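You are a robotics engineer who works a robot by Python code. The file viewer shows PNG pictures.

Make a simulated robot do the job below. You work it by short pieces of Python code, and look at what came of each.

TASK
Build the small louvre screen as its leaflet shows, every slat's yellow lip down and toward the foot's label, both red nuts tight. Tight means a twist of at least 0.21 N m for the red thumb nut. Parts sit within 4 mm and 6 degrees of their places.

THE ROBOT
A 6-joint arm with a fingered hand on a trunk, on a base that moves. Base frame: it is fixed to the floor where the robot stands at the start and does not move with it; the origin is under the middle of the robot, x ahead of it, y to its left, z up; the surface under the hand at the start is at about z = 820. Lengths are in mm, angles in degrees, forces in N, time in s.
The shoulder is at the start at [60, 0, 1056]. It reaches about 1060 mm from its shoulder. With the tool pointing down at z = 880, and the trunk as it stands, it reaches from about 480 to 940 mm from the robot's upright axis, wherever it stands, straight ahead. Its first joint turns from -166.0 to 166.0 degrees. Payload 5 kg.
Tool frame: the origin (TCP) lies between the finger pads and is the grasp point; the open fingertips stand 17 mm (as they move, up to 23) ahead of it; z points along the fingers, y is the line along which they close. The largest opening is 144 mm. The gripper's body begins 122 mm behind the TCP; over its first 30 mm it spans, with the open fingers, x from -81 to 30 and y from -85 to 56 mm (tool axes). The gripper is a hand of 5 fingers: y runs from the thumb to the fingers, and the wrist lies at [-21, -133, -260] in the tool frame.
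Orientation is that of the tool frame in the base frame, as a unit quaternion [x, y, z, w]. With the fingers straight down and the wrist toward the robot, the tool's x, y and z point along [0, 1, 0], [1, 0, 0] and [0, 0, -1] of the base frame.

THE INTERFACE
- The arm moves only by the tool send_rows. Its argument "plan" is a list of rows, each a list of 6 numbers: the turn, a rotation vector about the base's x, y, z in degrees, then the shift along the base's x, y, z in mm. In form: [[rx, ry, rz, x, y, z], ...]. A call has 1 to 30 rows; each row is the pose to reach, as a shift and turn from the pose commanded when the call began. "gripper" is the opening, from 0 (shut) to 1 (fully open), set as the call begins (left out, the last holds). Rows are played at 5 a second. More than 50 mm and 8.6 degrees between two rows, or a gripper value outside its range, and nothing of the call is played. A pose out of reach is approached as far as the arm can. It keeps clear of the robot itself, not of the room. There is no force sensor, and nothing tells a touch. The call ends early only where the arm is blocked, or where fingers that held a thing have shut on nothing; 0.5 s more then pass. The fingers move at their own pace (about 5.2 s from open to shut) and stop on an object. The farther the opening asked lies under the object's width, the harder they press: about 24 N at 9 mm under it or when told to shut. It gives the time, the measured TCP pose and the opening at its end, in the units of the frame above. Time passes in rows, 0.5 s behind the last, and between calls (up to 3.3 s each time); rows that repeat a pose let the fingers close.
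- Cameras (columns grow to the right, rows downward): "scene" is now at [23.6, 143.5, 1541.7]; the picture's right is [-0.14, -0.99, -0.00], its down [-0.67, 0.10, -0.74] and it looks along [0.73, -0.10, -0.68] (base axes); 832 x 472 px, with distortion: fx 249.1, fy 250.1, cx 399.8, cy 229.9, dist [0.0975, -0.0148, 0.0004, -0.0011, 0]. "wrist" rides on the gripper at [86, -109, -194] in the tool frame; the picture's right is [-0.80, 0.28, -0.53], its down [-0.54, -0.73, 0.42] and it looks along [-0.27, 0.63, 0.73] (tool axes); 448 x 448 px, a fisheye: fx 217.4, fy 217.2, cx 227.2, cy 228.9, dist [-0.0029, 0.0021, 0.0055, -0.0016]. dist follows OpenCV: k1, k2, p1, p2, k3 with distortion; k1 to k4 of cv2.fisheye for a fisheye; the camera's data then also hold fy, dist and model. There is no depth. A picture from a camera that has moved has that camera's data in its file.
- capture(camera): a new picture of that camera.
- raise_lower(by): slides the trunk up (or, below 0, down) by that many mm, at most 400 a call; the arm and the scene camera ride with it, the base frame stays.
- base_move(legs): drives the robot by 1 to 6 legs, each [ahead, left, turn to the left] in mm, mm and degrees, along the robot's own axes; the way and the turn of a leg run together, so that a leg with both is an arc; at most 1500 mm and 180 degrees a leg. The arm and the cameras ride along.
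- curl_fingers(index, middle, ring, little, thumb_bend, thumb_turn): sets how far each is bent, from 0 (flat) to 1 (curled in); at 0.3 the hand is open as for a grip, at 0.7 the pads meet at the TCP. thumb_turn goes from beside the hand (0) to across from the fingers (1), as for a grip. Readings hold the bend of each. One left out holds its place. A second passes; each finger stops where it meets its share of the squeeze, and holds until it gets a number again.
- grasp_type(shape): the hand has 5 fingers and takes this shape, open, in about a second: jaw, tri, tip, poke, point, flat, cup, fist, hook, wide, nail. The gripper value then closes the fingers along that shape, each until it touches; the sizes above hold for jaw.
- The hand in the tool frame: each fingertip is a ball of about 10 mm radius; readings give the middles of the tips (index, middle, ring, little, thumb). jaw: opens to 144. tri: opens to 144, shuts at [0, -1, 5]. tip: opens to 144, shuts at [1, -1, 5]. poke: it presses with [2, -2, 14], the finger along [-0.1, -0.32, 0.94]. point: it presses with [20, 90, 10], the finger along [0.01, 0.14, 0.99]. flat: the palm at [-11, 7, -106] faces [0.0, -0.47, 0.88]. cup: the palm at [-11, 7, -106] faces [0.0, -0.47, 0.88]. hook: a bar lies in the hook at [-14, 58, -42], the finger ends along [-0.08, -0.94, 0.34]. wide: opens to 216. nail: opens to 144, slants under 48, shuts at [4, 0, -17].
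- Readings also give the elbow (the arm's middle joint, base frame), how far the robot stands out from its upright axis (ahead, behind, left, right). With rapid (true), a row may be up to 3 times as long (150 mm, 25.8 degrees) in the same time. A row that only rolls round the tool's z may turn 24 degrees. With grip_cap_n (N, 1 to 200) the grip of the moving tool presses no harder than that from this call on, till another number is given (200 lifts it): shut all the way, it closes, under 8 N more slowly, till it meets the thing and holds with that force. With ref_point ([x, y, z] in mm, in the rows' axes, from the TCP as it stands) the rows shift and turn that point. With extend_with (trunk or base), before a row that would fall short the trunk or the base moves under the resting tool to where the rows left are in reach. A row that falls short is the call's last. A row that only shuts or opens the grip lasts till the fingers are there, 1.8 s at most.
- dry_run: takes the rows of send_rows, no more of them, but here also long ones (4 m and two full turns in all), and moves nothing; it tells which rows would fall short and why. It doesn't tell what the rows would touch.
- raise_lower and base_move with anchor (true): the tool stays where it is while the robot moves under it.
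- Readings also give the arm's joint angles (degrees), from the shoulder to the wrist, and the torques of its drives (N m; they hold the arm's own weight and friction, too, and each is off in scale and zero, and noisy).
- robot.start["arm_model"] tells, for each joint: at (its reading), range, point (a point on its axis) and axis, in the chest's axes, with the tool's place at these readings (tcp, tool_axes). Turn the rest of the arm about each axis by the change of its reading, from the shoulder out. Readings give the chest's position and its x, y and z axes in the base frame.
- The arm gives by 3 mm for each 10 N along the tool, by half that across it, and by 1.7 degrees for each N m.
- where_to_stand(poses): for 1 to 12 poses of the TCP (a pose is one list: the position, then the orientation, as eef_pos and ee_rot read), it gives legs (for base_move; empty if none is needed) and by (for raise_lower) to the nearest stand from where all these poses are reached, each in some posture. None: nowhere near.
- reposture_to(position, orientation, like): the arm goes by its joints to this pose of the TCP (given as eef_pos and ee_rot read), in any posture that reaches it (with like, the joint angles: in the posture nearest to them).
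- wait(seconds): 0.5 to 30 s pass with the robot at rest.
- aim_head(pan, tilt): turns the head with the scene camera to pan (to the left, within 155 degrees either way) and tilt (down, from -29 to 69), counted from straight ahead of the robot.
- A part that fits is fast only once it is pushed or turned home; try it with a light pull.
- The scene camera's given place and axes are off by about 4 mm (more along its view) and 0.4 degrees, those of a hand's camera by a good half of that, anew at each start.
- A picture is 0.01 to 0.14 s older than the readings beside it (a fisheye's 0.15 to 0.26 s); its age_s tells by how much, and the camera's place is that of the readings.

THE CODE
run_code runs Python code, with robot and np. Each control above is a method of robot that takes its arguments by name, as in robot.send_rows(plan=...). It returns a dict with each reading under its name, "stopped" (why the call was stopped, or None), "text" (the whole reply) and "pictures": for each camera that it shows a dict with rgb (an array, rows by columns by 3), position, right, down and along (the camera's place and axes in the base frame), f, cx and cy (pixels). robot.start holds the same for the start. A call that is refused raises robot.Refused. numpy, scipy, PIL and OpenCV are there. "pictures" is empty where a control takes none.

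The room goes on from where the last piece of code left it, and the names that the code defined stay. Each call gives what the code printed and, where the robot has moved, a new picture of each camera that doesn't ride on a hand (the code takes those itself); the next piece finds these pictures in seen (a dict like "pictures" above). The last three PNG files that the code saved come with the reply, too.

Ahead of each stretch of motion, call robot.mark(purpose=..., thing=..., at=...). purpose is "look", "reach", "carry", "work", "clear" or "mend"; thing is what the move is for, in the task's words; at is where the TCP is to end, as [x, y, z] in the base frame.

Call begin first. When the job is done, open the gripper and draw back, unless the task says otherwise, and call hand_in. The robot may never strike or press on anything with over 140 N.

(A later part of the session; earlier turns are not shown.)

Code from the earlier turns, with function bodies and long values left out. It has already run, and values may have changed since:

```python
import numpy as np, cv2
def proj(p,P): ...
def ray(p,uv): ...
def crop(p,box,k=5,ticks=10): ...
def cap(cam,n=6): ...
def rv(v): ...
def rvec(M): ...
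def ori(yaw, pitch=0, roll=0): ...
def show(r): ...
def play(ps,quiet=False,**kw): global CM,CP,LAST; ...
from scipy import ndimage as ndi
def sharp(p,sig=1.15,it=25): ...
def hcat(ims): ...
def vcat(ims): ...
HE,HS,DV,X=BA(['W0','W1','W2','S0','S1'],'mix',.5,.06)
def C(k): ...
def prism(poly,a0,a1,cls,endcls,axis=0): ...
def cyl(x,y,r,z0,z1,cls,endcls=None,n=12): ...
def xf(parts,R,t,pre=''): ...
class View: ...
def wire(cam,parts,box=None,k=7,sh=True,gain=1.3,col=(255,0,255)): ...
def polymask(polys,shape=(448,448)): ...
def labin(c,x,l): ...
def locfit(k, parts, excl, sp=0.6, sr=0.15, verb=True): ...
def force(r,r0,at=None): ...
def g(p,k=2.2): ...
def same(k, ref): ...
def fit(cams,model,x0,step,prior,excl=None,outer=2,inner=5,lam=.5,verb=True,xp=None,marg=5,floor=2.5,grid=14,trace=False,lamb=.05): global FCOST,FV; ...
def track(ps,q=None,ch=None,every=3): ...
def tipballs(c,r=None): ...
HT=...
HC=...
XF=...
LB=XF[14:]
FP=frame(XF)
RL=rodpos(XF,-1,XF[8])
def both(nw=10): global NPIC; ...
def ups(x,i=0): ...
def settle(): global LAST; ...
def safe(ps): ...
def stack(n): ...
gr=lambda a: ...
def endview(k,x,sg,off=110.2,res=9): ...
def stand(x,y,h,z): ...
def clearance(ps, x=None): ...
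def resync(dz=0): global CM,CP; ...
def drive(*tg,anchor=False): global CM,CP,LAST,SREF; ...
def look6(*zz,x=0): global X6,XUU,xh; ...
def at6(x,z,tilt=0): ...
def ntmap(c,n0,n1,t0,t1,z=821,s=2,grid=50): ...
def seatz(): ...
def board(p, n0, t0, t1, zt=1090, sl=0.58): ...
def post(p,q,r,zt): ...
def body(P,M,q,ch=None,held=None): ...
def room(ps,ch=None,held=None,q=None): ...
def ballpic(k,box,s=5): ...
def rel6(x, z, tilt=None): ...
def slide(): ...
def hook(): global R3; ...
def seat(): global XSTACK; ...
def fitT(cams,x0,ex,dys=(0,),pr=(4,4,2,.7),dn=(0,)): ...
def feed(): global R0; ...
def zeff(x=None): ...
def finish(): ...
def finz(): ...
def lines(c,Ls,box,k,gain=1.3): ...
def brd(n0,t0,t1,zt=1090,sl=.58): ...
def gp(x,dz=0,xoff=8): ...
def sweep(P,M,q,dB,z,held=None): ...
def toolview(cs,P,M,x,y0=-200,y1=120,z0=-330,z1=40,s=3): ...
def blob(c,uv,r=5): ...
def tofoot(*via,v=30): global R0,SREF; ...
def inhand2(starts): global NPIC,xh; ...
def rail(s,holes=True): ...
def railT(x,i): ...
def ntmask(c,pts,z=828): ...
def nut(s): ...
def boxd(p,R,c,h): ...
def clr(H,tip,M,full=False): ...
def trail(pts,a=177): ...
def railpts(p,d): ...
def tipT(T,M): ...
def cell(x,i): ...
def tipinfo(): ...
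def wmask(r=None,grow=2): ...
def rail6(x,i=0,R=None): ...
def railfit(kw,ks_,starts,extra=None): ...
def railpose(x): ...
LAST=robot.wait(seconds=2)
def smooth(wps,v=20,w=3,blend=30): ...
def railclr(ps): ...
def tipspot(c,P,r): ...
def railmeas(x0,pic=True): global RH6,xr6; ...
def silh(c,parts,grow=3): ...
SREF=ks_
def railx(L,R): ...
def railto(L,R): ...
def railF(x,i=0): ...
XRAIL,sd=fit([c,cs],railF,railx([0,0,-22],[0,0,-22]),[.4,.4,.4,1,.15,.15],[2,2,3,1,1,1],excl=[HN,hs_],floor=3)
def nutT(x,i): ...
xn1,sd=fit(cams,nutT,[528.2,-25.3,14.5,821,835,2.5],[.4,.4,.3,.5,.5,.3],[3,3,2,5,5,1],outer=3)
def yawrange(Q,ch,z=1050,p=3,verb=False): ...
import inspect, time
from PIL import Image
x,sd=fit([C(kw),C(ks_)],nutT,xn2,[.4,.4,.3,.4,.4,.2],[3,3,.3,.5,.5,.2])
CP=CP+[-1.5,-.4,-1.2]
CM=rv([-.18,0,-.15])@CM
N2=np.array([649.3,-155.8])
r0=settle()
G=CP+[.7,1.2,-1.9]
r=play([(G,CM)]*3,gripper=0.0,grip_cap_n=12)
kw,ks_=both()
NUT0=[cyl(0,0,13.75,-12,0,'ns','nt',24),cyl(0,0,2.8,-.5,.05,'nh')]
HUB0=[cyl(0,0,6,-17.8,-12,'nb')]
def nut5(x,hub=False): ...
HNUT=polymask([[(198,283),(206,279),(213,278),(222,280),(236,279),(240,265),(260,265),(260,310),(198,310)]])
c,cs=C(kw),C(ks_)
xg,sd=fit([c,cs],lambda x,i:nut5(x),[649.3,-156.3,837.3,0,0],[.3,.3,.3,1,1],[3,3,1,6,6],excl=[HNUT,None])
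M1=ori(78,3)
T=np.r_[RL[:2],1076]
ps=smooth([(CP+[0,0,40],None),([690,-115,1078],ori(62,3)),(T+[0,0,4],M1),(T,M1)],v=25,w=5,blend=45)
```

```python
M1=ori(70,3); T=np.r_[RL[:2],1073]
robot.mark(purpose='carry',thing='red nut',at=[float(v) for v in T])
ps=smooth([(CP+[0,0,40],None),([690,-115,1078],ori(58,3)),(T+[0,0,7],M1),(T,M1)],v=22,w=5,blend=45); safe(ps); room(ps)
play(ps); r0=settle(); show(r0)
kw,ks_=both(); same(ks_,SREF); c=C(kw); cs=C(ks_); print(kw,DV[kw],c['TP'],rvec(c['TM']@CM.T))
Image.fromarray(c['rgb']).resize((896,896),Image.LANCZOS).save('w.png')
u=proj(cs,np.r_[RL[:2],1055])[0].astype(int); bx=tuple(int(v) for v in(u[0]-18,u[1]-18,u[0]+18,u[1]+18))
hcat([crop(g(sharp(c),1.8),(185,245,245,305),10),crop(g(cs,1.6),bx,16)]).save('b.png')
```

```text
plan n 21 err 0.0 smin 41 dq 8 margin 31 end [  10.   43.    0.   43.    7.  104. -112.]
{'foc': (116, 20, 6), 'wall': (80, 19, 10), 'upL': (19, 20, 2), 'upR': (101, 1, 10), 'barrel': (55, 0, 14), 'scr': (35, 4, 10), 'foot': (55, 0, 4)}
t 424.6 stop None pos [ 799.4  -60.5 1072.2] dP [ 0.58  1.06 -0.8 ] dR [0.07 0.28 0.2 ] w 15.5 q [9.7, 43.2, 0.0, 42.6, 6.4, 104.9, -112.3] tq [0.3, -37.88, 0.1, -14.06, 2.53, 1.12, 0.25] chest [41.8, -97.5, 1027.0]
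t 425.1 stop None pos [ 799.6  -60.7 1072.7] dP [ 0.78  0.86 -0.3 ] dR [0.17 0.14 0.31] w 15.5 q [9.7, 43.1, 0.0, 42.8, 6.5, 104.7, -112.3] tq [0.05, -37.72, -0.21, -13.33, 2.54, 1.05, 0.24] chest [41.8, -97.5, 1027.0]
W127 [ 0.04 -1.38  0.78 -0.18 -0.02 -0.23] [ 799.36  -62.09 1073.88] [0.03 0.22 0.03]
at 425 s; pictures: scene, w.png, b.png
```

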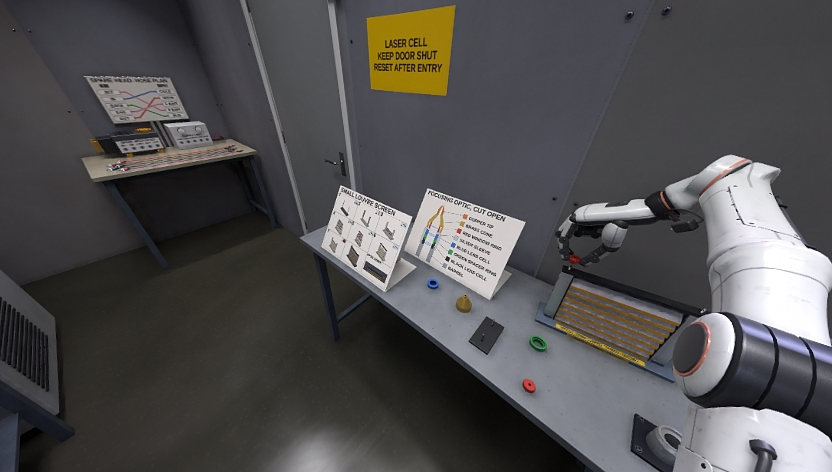

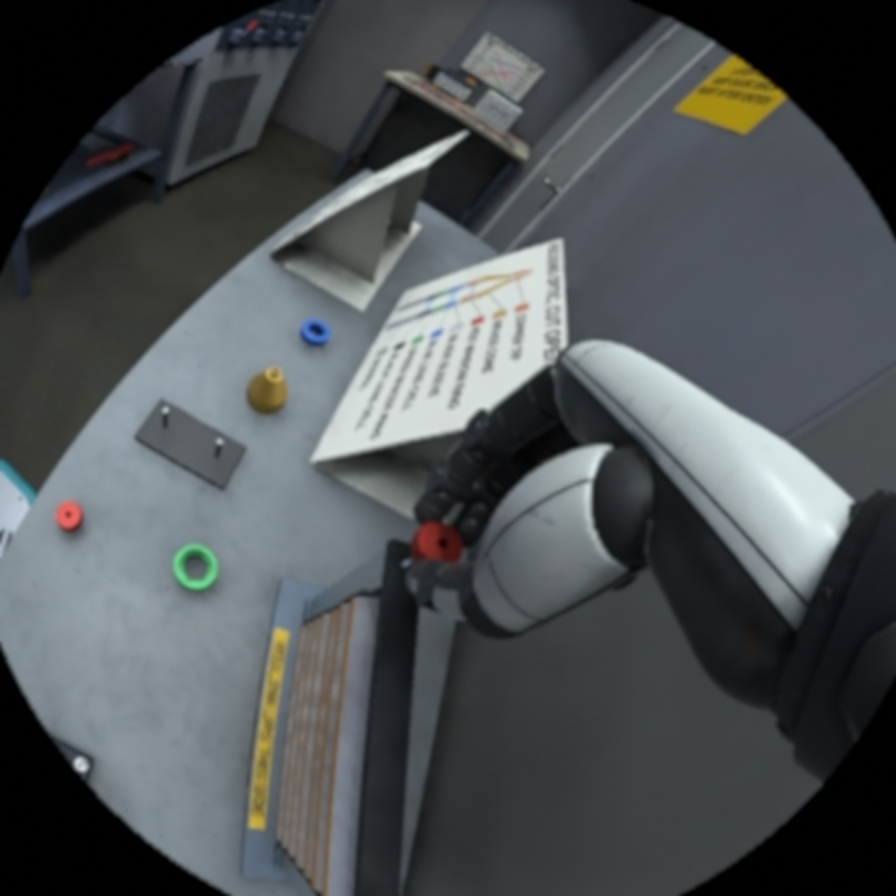

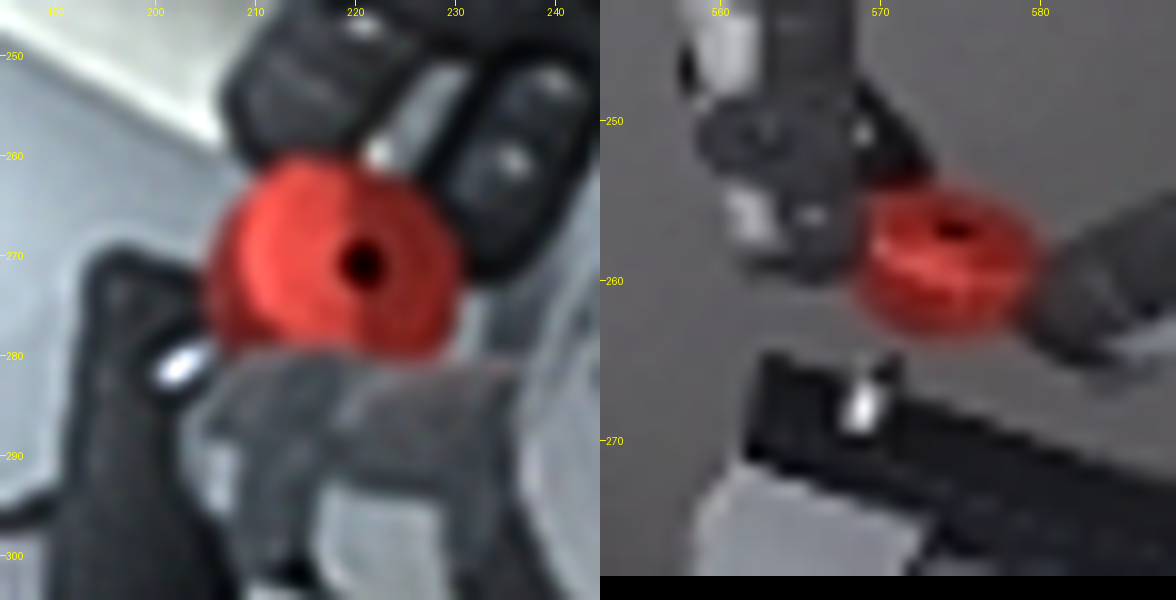

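```python
print(LAST['fingertips'],LAST['bend'])
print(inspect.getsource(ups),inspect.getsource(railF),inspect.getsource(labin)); print(len(FP))
U=ups(np.array([-.2,.1,.3,.7,.4,-1.5]))
xh,sd=fit([c,cs],lambda x,i:nut5(x),[799.4,-62,1071.5,0,0],[.3,.3,.3,1,1],[3,3,3,6,6],excl=[HNUT,None])
print((xh[:3]-c['TP'])@c['TM'], rv([xh[3],xh[4],0])[:,2]@c['TM'])
hcat([wire(c,nut5(xh,True)+railF(XRAIL)+[U[4]],box=(185,245,245,305),k=10,gain=1.8),wire(cs,nut5(xh,True)+railF(XRAIL)+[U[4]],box=bx,k=16,gain=1.6)]).save('b.png')
wire(c,FP+railF(XRAIL),box=(110,250,250,448),k=5).save('a.png')
```

```text
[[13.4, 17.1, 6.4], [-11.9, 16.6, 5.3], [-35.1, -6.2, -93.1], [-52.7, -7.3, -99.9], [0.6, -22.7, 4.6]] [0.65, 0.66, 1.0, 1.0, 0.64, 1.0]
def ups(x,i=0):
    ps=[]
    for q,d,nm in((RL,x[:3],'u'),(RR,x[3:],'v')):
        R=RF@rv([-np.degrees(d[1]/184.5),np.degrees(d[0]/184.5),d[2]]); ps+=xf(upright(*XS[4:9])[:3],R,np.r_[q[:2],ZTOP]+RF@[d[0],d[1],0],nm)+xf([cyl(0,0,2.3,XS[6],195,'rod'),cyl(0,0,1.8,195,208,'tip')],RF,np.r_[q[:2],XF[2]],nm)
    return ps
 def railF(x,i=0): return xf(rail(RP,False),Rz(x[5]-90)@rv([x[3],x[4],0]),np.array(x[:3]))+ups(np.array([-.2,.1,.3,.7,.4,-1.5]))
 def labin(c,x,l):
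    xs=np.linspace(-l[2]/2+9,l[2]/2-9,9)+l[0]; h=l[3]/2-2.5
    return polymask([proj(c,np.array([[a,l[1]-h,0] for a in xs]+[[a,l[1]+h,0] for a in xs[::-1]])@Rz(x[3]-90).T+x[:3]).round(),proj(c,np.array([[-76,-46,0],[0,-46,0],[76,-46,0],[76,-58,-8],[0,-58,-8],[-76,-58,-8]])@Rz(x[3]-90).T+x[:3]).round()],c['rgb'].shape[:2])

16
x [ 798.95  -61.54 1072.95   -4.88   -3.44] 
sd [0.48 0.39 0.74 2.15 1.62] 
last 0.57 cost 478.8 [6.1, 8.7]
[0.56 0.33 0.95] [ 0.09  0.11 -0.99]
at 425 s; pictures: b.png, a.png
```

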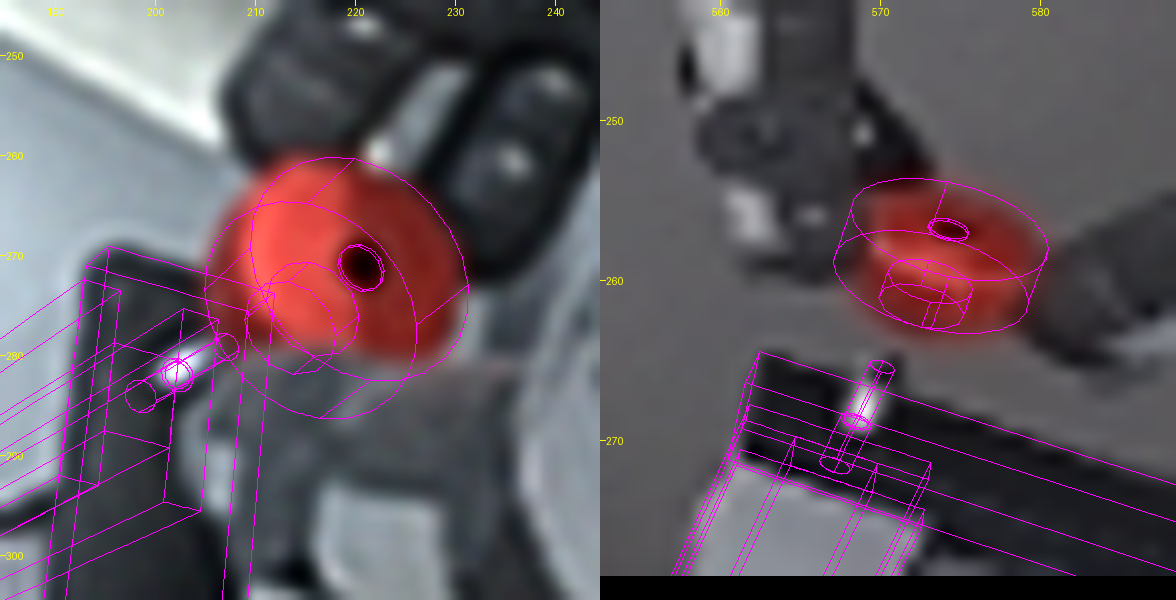

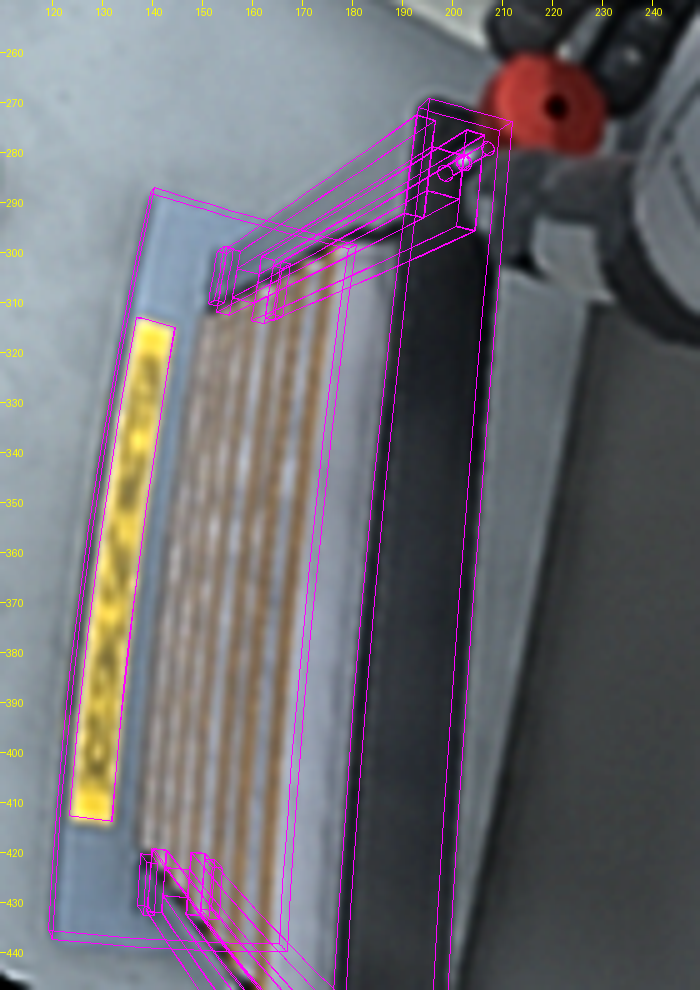

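```python
def nut8(x): return xf([cyl(0,0,x[5],-x[6],0,'ns','nt',24),cyl(0,0,x[7],-.5,.05,'nh')],rv([x[3],x[4],0]),np.array(x[:3]))
ims=[]
for k,p0 in(('W125',[649.4,-155.9,837.3]),('W126',[649.3,-156.3,837.3]),('W127',[799.4,-61,1071.5])):
    cc=C(k); xx,sd=fit([cc],lambda x,i:nut8(x),p0+[0,0,13.75,12,2.8],[.3,.3,.3,1,1,.2,.3,.2],[3,3,0,8,8,0,0,0],excl=[HNUT],verb=False,outer=2,inner=8)
    print(k,xx,sd[3:5],(xx[:3]-cc['TP'])@cc['TM'],np.degrees(rv([xx[3],xx[4],0])[:,2]@cc['TM'])[:2])
    a=cc['rgb'].astype(float); D=a[...,0]-(a[...,1]+a[...,2])/2*.9; q=dict(cc); q['rgb']=np.clip(np.stack([D*2.5]*3,-1),0,255).astype(np.uint8)
    ims.append(vcat([crop(g(sharp(cc),1.8),(198,252,238,292),12),wire(q,nut8(xx),box=(198,252,238,292),k=12,gain=1,sh=False)]))
hcat(ims).save('b.png')
```

```text
W125 [ 649.56 -155.44  837.3    -1.26   -7.89   13.75   12.      2.8 ] [1.04 0.86] [0.78 2.53 3.96] [ 5.72 -3.07]
W126 [ 649.42 -156.15  837.3    -3.77   -2.56   13.75   12.      2.8 ] [1.11 0.83] [-0.39  0.93  2.48] [4.79 2.67]
W127 [ 799.85  -60.81 1071.5    -3.75   -4.45   13.75   12.      2.8 ] [2.3  1.72] [-0.04  1.25  2.45] [5.67 4.94]
at 425 s; pictures: b.png
```

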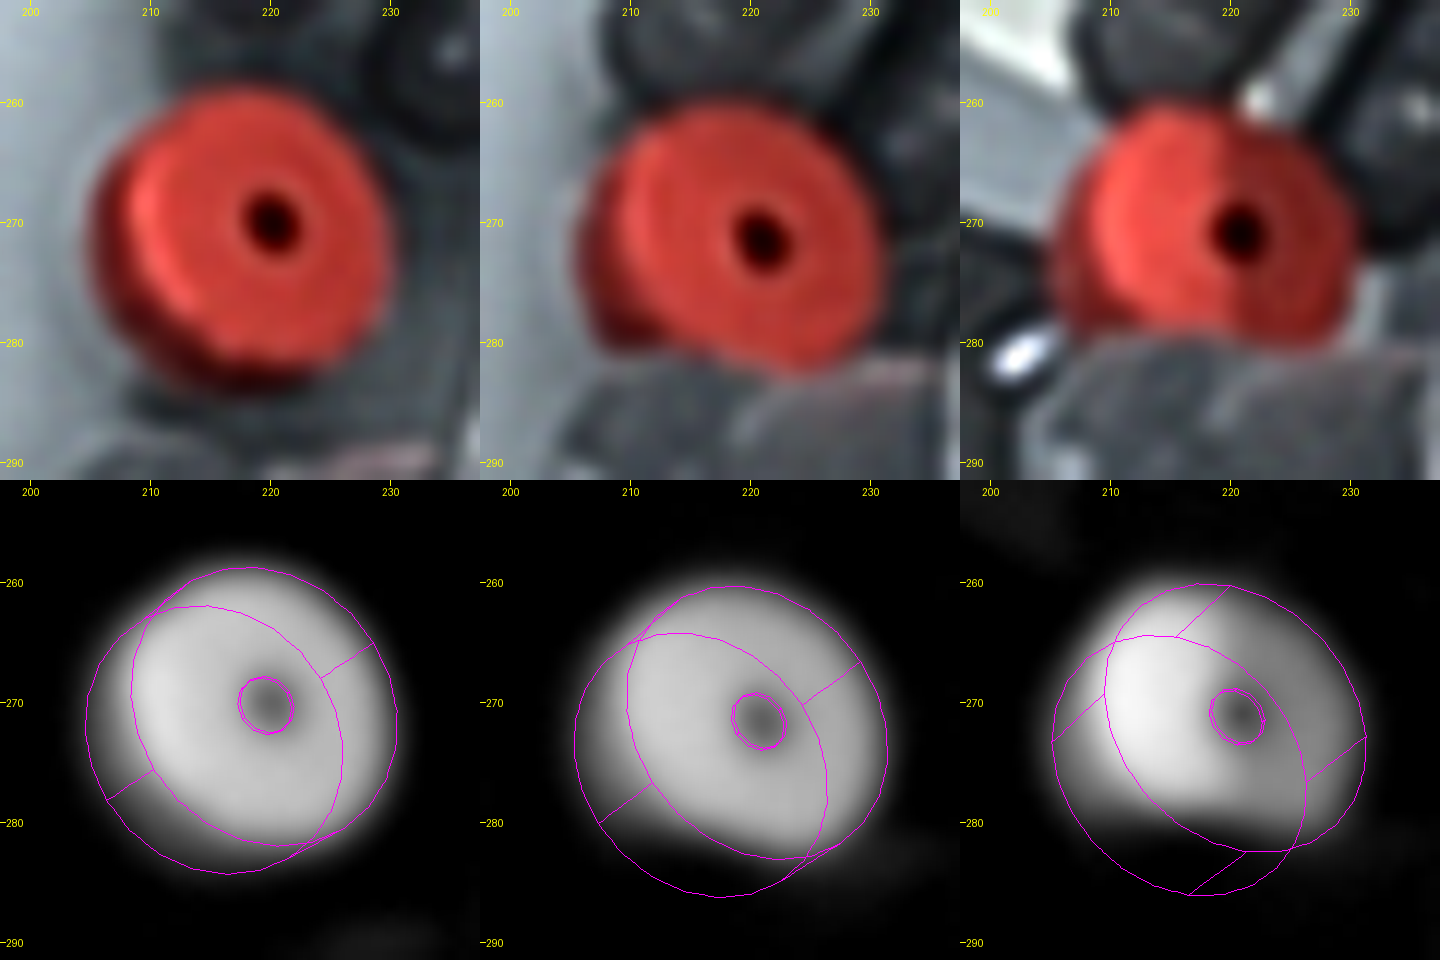

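```python
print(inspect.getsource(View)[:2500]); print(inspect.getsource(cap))
ims=[]
for k in('S124','S125','S126'): ims.append(crop(g(C(k),1.8),(576,358,600,382),20))
b1=hcat(ims)
hcat([crop(g(sharp(C('W125')),1.2),(53,180,93,220),12),crop(g(sharp(C('W126')),1.2),(53,180,93,220),12),crop(g(C('S127'),2),(562,247,586,271),20)]).save('a.png'); b1.save('b.png')
```

```text
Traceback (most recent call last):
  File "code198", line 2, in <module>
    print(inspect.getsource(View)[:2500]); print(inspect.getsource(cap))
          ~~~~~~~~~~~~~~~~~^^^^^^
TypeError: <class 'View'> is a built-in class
at 425 s; pictures: none, as the robot has not moved
```

```python
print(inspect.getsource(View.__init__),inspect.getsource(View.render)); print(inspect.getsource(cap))
ims=[]
for k in('S124','S125','S126'): ims.append(crop(g(C(k),1.8),(576,358,600,382),20))
b1=hcat(ims)
hcat([crop(g(sharp(C('W125')),1.2),(53,180,93,220),12),crop(g(sharp(C('W126')),1.2),(53,180,93,220),12),crop(g(C('S127'),2),(562,247,586,271),20)]).save('a.png'); b1.save('b.png')
```

```text
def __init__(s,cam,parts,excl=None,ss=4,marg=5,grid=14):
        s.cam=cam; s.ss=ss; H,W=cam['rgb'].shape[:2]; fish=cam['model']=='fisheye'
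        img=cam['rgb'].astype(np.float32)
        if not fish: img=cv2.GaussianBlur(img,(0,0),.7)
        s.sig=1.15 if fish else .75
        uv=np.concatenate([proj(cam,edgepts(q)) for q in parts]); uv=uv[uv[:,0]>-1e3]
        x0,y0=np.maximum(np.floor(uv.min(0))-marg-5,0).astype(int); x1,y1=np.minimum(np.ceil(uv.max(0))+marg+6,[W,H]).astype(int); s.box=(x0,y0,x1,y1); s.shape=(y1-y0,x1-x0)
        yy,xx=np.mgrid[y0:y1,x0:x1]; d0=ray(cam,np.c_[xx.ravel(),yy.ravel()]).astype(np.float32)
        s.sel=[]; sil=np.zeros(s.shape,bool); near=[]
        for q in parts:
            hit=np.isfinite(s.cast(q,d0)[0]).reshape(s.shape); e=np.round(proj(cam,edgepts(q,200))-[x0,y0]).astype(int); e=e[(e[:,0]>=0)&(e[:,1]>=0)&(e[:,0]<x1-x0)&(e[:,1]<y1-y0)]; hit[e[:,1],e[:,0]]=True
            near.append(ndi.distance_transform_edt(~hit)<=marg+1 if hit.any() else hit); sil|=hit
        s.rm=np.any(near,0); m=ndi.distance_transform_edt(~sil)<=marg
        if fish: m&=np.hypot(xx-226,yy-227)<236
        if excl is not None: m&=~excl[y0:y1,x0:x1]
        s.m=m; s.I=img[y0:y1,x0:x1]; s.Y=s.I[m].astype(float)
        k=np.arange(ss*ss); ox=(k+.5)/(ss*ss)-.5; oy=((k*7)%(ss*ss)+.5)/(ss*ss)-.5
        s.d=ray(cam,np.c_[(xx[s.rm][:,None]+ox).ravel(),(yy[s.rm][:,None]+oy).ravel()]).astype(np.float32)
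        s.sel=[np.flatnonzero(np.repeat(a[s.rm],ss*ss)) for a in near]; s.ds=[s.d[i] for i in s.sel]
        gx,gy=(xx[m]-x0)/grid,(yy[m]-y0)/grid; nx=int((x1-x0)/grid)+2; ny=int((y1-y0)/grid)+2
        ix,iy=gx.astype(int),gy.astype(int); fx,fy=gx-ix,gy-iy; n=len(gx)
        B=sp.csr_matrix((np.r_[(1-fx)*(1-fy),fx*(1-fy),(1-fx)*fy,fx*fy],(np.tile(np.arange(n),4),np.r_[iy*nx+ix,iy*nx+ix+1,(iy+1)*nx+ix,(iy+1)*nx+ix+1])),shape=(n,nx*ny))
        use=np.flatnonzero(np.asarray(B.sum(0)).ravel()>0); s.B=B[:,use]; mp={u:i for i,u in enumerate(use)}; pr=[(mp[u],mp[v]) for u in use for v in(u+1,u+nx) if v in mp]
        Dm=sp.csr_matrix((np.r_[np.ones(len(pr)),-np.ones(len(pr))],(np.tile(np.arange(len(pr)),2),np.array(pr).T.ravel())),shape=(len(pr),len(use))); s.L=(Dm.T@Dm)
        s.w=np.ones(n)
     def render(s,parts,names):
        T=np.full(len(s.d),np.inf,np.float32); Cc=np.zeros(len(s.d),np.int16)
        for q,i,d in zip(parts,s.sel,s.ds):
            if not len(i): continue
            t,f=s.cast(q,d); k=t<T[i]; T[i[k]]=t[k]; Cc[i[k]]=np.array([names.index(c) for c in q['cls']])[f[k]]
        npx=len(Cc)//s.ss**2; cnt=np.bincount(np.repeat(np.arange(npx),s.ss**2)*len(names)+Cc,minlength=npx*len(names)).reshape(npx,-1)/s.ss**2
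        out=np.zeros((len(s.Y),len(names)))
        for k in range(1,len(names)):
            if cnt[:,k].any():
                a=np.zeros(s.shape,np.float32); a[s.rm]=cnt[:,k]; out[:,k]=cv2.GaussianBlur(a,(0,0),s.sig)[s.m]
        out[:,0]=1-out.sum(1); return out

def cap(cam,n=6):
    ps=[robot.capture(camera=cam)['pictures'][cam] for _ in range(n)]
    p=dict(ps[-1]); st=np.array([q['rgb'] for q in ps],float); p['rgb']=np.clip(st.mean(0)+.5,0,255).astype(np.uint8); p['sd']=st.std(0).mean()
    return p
at 425 s; pictures: a.png, b.png
```

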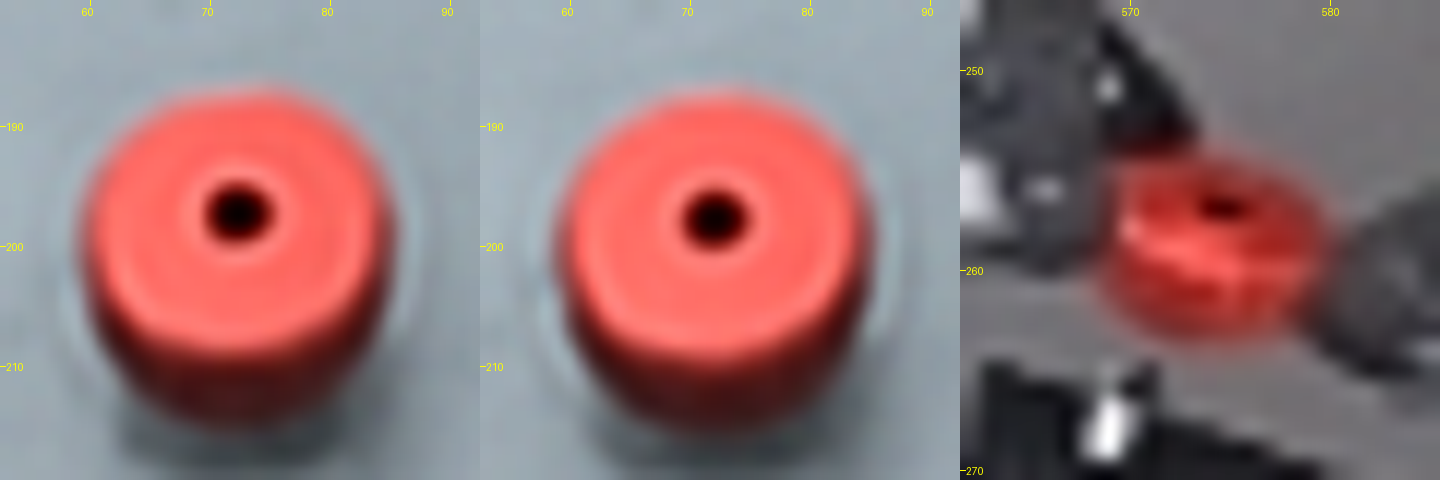

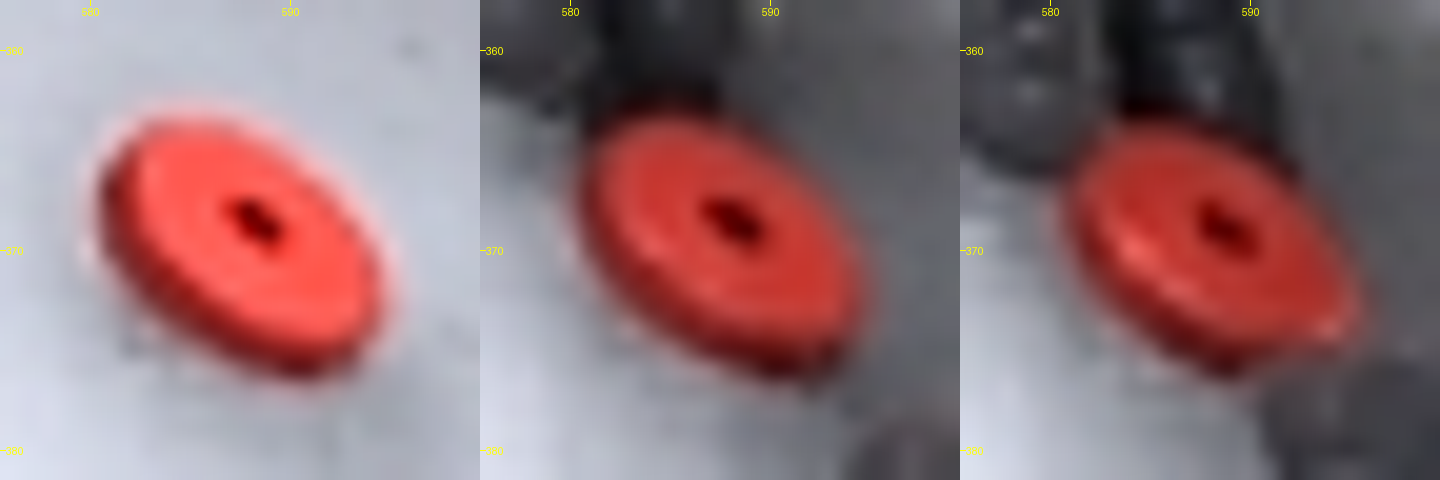

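```python
class NV:
    def __init__(s,cam,P,excl=None,ss=3,grid=6,R=19):
        s.cam=cam; fish=cam['model']=='fisheye'; s.ss=ss
        a=np.linspace(0,6.283,24); d=P-cam['position']; d/=np.linalg.norm(d); U=np.cross(d,[0,0,1.]); U/=np.linalg.norm(U); V=np.cross(d,U)
        u=proj(cam,P+R*(np.cos(a)[:,None]*U+np.sin(a)[:,None]*V)); x0,y0=(np.floor(u.min(0))-5).astype(int); x1,y1=(np.ceil(u.max(0))+6).astype(int); s.box=(x0,y0,x1,y1)
        I=cam['rgb'].astype(np.float32)
        if not fish: I=cv2.GaussianBlur(I,(0,0),.6)
        I=I[y0:y1,x0:x1]; Y=I@np.float32([.299,.587,.114]); s.ch=[Y,I[...,0]-Y]; s.sig=[1.15,1.6] if fish else [.66,1.15]
        m=polymask([u.round()],cam['rgb'].shape[:2])
        if excl is not None: m&=~excl
        s.m=m[y0:y1,x0:x1]; h,w=s.m.shape; yy,xx=np.mgrid[0:h*ss,0:w*ss]; s.sh=(h,w)
        s.d=ray(cam,np.c_[(xx.ravel()+.5)/ss-.5+x0,(yy.ravel()+.5)/ss-.5+y0]); s.px=np.linalg.norm(s.d[1]-s.d[0])*np.linalg.norm(P-cam['position'])
        yy,xx=np.mgrid[0:h,0:w]; G=[(a,b) for a in np.arange(0,w+grid,grid) for b in np.arange(0,h+grid,grid)]
        B=np.stack([np.maximum(0,1-abs(xx[s.m]-a)/grid)*np.maximum(0,1-abs(yy[s.m]-b)/grid) for a,b in G],1); s.B=B[:,B.sum(0)>0]; s.w=[np.ones(s.m.sum())]*2
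    def feats(s,R,t,sh):
        r,H,f,rh=sh; o=(s.cam['position']-t)@R+[0,0,H/2]; d=s.d@R
        def sdf(T):
            p=o+T[:,None]*d; q=np.c_[np.hypot(p[:,0],p[:,1])-r+f,abs(p[:,2])-H/2+f]; return np.minimum(q.max(1),0)+np.linalg.norm(np.maximum(q,0),axis=1)-f,p,q
        tc=-(d@o); a,b=tc-17,tc+17
        for _ in range(16):
            m1,m2=a+(b-a)*.45,a+(b-a)*.55; k=sdf(m1)[0]<sdf(m2)[0]; b=np.where(k,m2,b); a=np.where(k,a,m1)
        tm=(a+b)/2; dm=sdf(tm)[0]; cov=np.clip(.5-dm/s.px,0,1); a,b=tc-20,tm
        for _ in range(14):
            m=(a+b)/2; k=sdf(m)[0]>0; a=np.where(k,m,a); b=np.where(k,b,m)
        _,p,q=sdf((a+b)/2); q=np.maximum(q,0); q/=np.linalg.norm(q,axis=1)[:,None]+1e-9; rho=np.hypot(p[:,0],p[:,1])+1e-9
        cx,cy=p[:,0]/rho,p[:,1]/rho; nz=q[:,1]*np.sign(p[:,2]); nr=q[:,0]; hole=np.clip(.5+(rh-rho)/s.px,0,1)*cov; c=cov-hole; up=np.maximum(nz,0)
        F=np.stack([cov,hole,c,c*up,c*up*nr,c*nr*cx,c*nr*cy,c*up*nr*cx,c*up*nr*cy,c*up*p[:,0]/14,c*up*p[:,1]/14],1)
        h,w=s.sh; return F.reshape(h,s.ss,w,s.ss,-1).mean((1,3)).astype(np.float32)
    def res(s,R,t,sh,rew=False):
        F0=s.feats(R,t,sh); out=[]; s.syn=[]
        for j in(0,1):
            F=ndi.gaussian_filter(F0,(s.sig[j],s.sig[j],0))[s.m].astype(float); bg=1-F[:,:1]
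            A=np.c_[F[:,1:],bg,bg*s.B]; lam=np.r_[[1e-3]*3,[.03]*7,1e-4,[.01 if j==0 else .5]*s.B.shape[1]]; y=s.ch[j][s.m]; w=s.w[j]
            co=np.linalg.solve(A.T@(w[:,None]*A)+np.diag(lam),A.T@(w*y)); r=y-A@co; im=np.zeros(s.sh); im[s.m]=r; s.syn.append(im)
            if rew: s.w=list(s.w); s.w[j]=1/(1+(r/(3*max(1,1.4*np.median(abs(r)))))**2)
            out.append(np.r_[np.sqrt(w)*r,np.sqrt(lam)*co*(lam>2e-3)])
        return np.concatenate(out)/5
def nfit(vs,posef,x0,prior,step,its=6):
    x=np.array(x0,float); xp=x.copy(); prior=np.array(prior,float); act=np.flatnonzero(prior>0)
    f=lambda x,rew=False:np.concatenate([v.res(*posef(x,i),rew) for i,v in enumerate(vs)]+[(x-xp)[act]/prior[act]])
    for it in range(its):
        if it>1: f(x,True)
        r=f(x); J=np.stack([(f(x+np.eye(len(x))[a]*step[a])-r)/step[a] for a in act],1); dx=-np.linalg.lstsq(J,r,rcond=None)[0]; x[act]+=dx
    sd=np.zeros(len(x)); sd[act]=np.sqrt(np.diag(np.linalg.inv(J.T@J))); r=f(x); return x,sd,np.sqrt(np.mean(r**2))*5
def nres(vs): return hcat([vcat([Image.fromarray(np.clip(128+im*8,0,255).astype(np.uint8)).resize((v.sh[1]*6,v.sh[0]*6),0).convert('RGB') for im in v.syn]) for v in vs])
t0=time.time()
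P1,P2=np.r_[xn1[:2],837.3],np.r_[N2,837.3]
L=[('W125',P1),('W125',P2),('W124',P2),('S124',P2),('S124',P1)]
vs=[NV(C(k),P-[0,0,6]) for k,P in L]
xs,sd,e=nfit(vs,lambda x,i:(np.eye(3),L[i][1]+[x[4+2*i],x[5+2*i],0],x[:4]),[13.75,13,2,2.7]+[0]*10,[2,4,2,1]+[2]*10,[.05]*14,5)
print(xs,sd,e,time.time()-t0); nres(vs).save('b.png')
```

```text
[14.   12.45  2.03  2.7   0.08  0.92  1.06  0.17  0.2   0.25  1.03 -0.53  1.43 -0.6 ] [0.05 0.21 0.13 0.05 0.03 0.04 0.08 0.08 0.14 0.11 0.15 0.1  0.11 0.08] 1.2028690495461465 24.02235698699951
at 425 s; pictures: b.png
```

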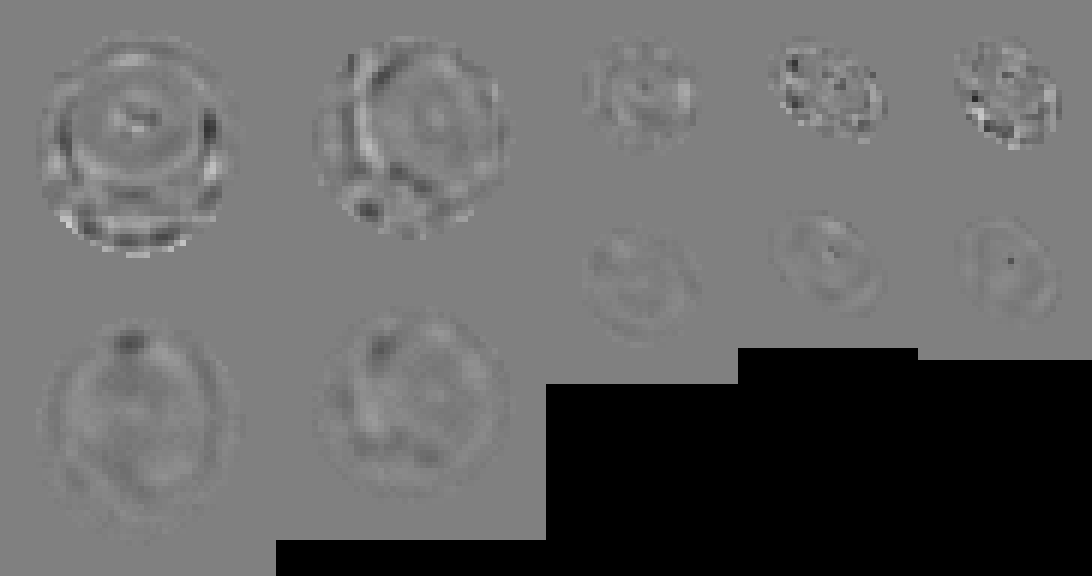

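```python
NSH=xs[:4].copy()
def npose(x,i=0): return rv([x[3],x[4],0]),np.array(x[:3]),NSH
MS126=polymask([[(589.5,377),(591,374),(597,373.5),(604,374),(604,385),(589,385)]],(472,832))
MS127=polymask([[(560,248),(570,248),(570,256),(569,260),(560,262)],[(579,257),(590,250),(590,268),(578,266),(578,262)]],(472,832))
HSH=polymask([[(218,258),(222,258),(222,266),(217,266)],[(217,275),(222,275),(223,281),(218,281)]])
allv=[]
for k,P,ex in(('W125',[649.4,-155.7,838.5],None),('W125',[649.4,-155.7,838.5],HNUT),('S125',[649.4,-155.7,838.5],MS126),('W126',[649,-156.3,838.5],HNUT),('S126',[649,-156.3,838.5],MS126),('W127',[799,-61.5,1072.7],HNUT),('S127',[799,-61.5,1072.7],MS127)):
    cc=C(k); v=NV(cc,np.array(P)-[0,0,6],ex,R=18); xx,sd,e=nfit([v],npose,P+[0,0],[3,3,0,10,10],[.05,.05,.05,.3,.3],7); allv.append(v); cw=C('W'+k[1:])
    print(k,xx,sd[3:],round(e,2),(xx[:3]-cw['TP'])@cw['TM'],np.degrees(rv([xx[3],xx[4],0])[:,2]@cw['TM'])[:2])
nres(allv).save('b.png')
```

```text
W125 [ 649.37 -155.59  838.5    -2.32   -3.18] [0.9  0.84] 1.03 [0.78 2.35 2.75] [3.92 1.4 ]
W125 [ 649.33 -155.65  838.5    -0.76   -4.02] [1.11 0.92] 0.92 [0.75 2.28 2.75] [ 3.12 -0.18]
S125 [ 649.64 -156.15  838.5     0.67   -1.71] [2.03 1.85] 1.24 [0.16 2.25 2.75] [0.63 0.9 ]
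W126 [ 648.78 -156.37  838.5    -0.88   -3.97] [1.42 1.12] 1.1 [-0.21  0.34  1.25] [ 3.22 -0.13]
S126 [ 648.9  -156.89  838.5    -2.48   -0.12] [2.46 1.98] 1.71 [-0.7   0.14  1.24] [2.34 3.94]
W127 [ 799.13  -61.11 1072.7    -5.77   -2.64] [0.97 0.9 ] 3.18 [0.54 0.78 1.23] [4.66 7.44]
S127 [ 798.42  -62.28 1072.7    -3.87   -0.18] [3.17 2.05] 2.56 [ 0.81 -0.55  1.16] [1.7  6.52]
at 425 s; pictures: b.png
```

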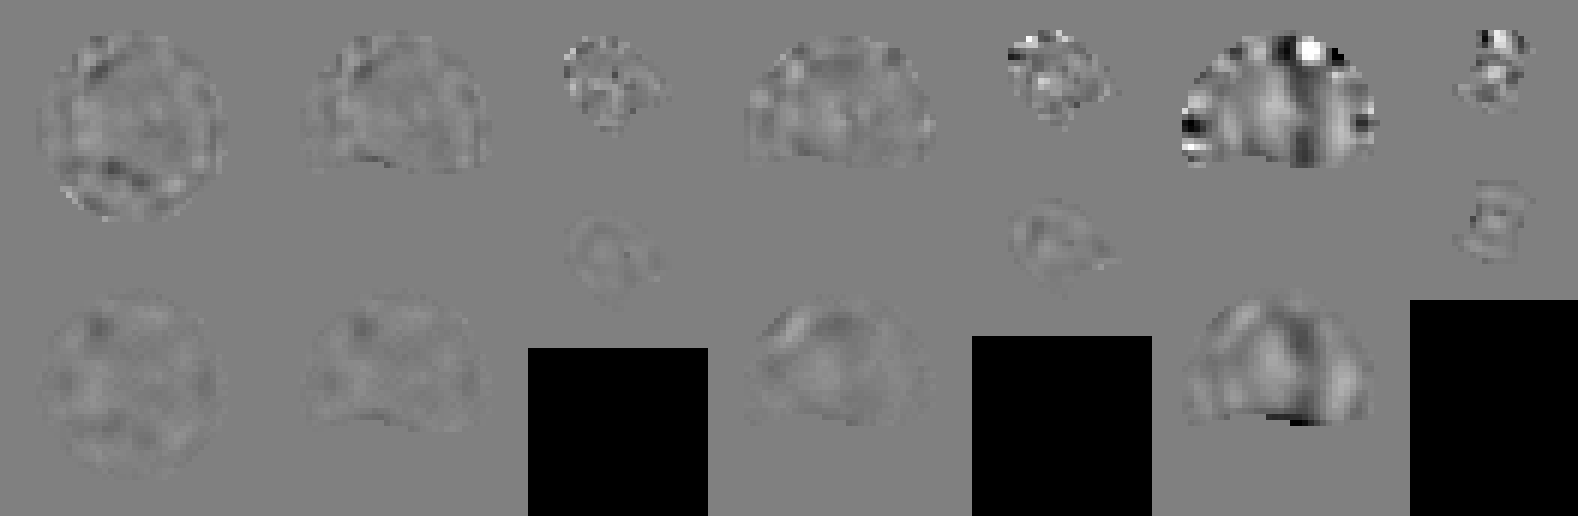

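```python
_f0=NV.feats
class NS(NV):
    def feats(s,R,t,sh):
        F=_f0(s,R,t,sh); h,w=s.sh; yy,xx=np.mgrid[0:h,0:w]; X=xx+s.box[0]; Y=(yy+s.box[1]-270)/10
        E=[np.clip(X-a+.5,0,1)*F[...,3]*Y**p for a in s.shx for p in(0,1,2)]
        return np.concatenate([F,np.stack(E,-1)],-1).astype(np.float32) if E else F
    def res(s,R,t,sh,rew=False):
        F0=s.feats(R,t,sh); out=[]; s.syn=[]
        for j in(0,1):
            F=ndi.gaussian_filter(F0,(s.sig[j],s.sig[j],0))[s.m].astype(float); bg=1-F[:,:1]
            A=np.c_[F[:,1:],bg,bg*s.B]; lam=np.r_[[1e-3]*3,[.01]*(F.shape[1]-4),1e-4,[.002 if j==0 else 2]*s.B.shape[1]]; y=s.ch[j][s.m]; w=s.w[j]
            co=np.linalg.solve(A.T@(w[:,None]*A)+np.diag(lam),A.T@(w*y)); r=y-A@co; im=np.zeros(s.sh); im[s.m]=r; s.syn.append(im)
            if rew: s.w=list(s.w); s.w[j]=1/(1+(r/(3*max(1,1.4*np.median(abs(r)))))**2)
            out.append(np.r_[np.sqrt(w)*r,np.sqrt(lam)*co*(lam>1.5e-3)])
        return np.concatenate(out)/5
HNUT=polymask([[(198,280),(206,277),(213,276),(222,278),(236,277),(240,265),(260,265),(260,310),(198,310)]])
allv=[]
for k,P,ex in(('W125',[649.4,-155.7,838.5],HNUT),('W126',[649,-156.3,838.5],HNUT),('W127',[799,-61.5,1072.7],HNUT)):
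    cc=C(k); v=NS(cc,np.array(P)-[0,0,6],ex,R=18,grid=3); v.shx=[218.5,220,221.5]; xx,sd,e=nfit([v],npose,P+[0,0],[3,3,0,10,10],[.05,.05,.05,.3,.3],8); allv.append(v); cw=C('W'+k[1:])
    print(k,xx,sd[3:],round(e,2),(xx[:3]-cw['TP'])@cw['TM'],np.degrees(rv([xx[3],xx[4],0])[:,2]@cw['TM'])[:2])
nres(allv).save('b.png')
c=C('W127'); HM=HT|HC|HNUT|polymask([[(201,258),(240,250),(240,310),(200,310),(199,285),(203,276)]])
wire(dict(c,rgb=(c['rgb']*np.where(HM,.5,1)[...,None]).astype(np.uint8)),stack(7)[-6:]+railF(XRAIL)[:1],box=(110,250,250,448),k=5).save('a.png')
```

```text
W125 [ 649.34 -155.67  838.5    -0.2    -4.06] [1.4  1.01] 0.68 [0.72 2.28 2.75] [ 2.69 -0.53]
W126 [ 648.78 -156.38  838.5     1.65   -4.14] [1.54 1.4 ] 0.78 [-0.21  0.33  1.25] [ 1.24 -1.72]
W127 [ 799.14  -61.14 1072.7    -4.13   -3.45] [1.36 1.03] 1.23 [0.53 0.76 1.23] [4.86 5.63]
at 425 s; pictures: b.png, a.png
```

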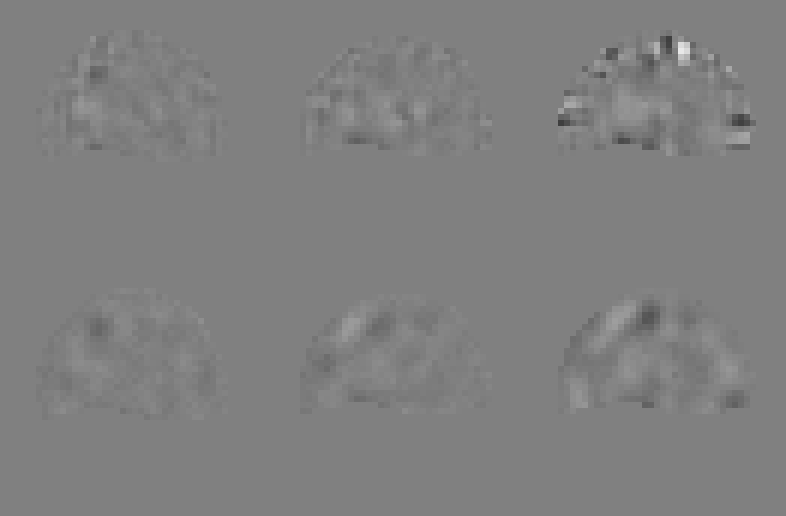

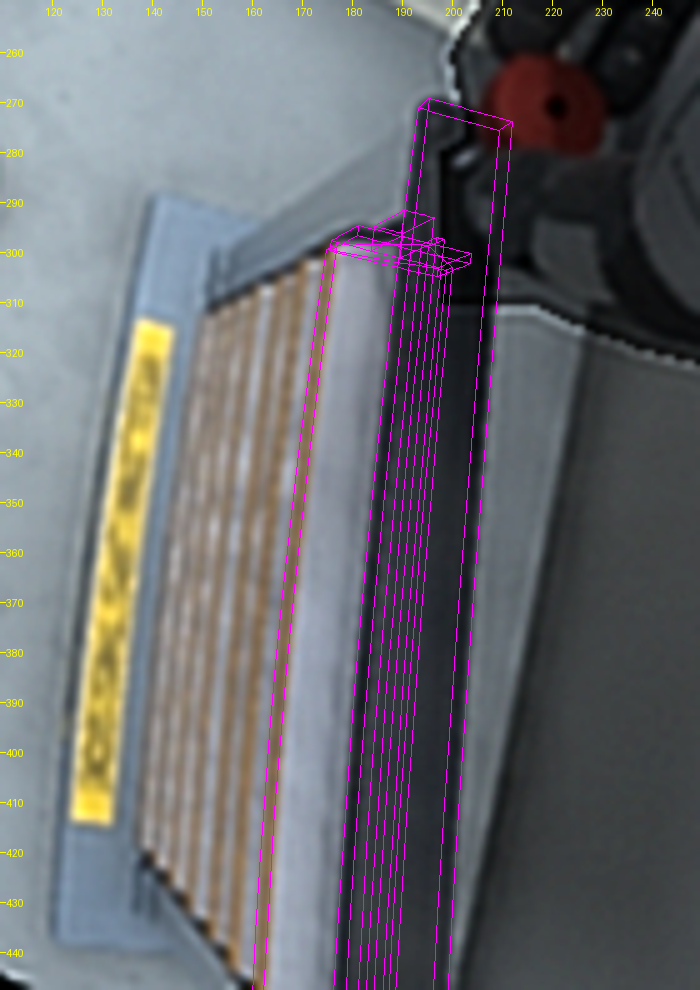

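```python
HM=(HT|HC|HNUT)&~polymask([[(185,265),(203,265),(203,277),(205,280),(200,285),(198,295),(185,295)]])
FR=FP+stack(7)[-6:]+railF(XRAIL)[:1]
def wloc(k,verb=True):
    c=C(k); locfit(k,FR,HM|(silh(c,stack(6),3)&~silh(c,stack(7)[-6:]+railF(XRAIL)[:1],1))|labin(c,XF,LB),verb=verb); return C(k)
dv0=DV['W127'].copy(); c=wloc('W127'); print(c['TP'],rvec(c['TM']@CM.T))
top=c['TP']+c['TM']@[.53,.76,1.23]; print(top,top[:2]-RL[:2])
# bright rod spot in both views
def rodspot(cc,Q,z=1032,rad=3.5):
    u=proj(cc,np.r_[Q[:2],z])[0]; a=cc['rgb'].astype(float)[...,1:].mean(-1); yy,xx=np.mgrid[:a.shape[0],:a.shape[1]]; m=np.hypot(xx-u[0],yy-u[1])<rad
    w=np.clip(a-(a[m].max()+a[m].min())/2,0,None)*m; uv=np.array([(w*xx).sum(),(w*yy).sum()])/w.sum(); d=ray(cc,uv[None])[0]; n=np.cross([0,0,1.],d); n/=np.linalg.norm(n)
    return n[:2],float((cc['position']-np.r_[Q[:2],z])@n)
print(rodspot(c,RL,1029),rodspot(cs,RL,1033,2.2))
```

```text
W127 d [-0.3  -0.96  0.97  0.3  -0.   -0.05] -> [-0.25 -2.34  1.75  0.12 -0.02 -0.28]
[ 799.06  -63.05 1074.85] [ 0.34  0.21 -0.02]
[ 798.84  -62.09 1073.67] [ 0.02 -0.53]
(array([-0.59,  0.8 ]), 0.3083574770697425) (array([0.22, 0.98]), -0.20732523889198717)
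at 425 s; pictures: none, as the robot has not moved
```

```python
NIN=np.array([.5,.7,1.2])  # nut top in tool frame
topc=CP+CM@NIN; R=rv([4,.8,0]); M=R@CM; P=topc+[0,.7,0]-M@NIN
robot.mark(purpose='carry',thing='red nut',at=[float(v) for v in P-[0,0,12.5]])
ps=[(P-[0,0,3],rv([2,.4,0])@CM),(P-[0,0,6],M),(P-[0,0,8.5],M),(P-[0,0,10.3],M),(P-[0,0,11.6],M),(P-[0,0,12.5],M)]; safe(ps)
r=play(ps); print(force(r,r0)); 
def npic(Q,zs=1045):
    global kw,ks_,c,cs
    kw,ks_=both(); same(ks_,SREF); c=wloc(kw); cs=C(ks_); print('TP',c['TP'],rvec(c['TM']@CM.T))
    u=proj(cs,np.r_[Q[:2],zs])[0].astype(int); bx=tuple(int(v) for v in(u[0]-18,u[1]-18,u[0]+18,u[1]+18))
    hcat([crop(g(sharp(c),1.8),(185,245,245,305),10),crop(g(cs,1.6),bx,16)]).save('b.png')
npic(RL,1055)
```

```text
plan n 6 err 0.0 smin 42 dq 2 margin 42 end [  11.   44.    0.   45.   11.  104. -114.]
t 426.6 stop None pos [ 799.2  -61.7 1061.1] dP [ 0.36 -0.76  0.67] dR [0.04 0.17 0.22] w 15.6 q [11.0, 44.1, 0.0, 44.4, 10.3, 104.8, -113.9] tq [-0.15, -37.0, -0.06, -13.79, 2.78, 1.31, 0.25] chest [41.8, -97.6, 1027.0]
[ 0.18 -0.6  -0.57]
W128 d [-0.54 -1.09  1.23  0.35 -0.06 -0.03] -> [-0.82 -2.33  2.93  0.28 -0.05 -0.16]
TP [ 798.17  -63.43 1063.12] [0.27 0.2  0.01]
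at 427 s; pictures: scene, b.png
```

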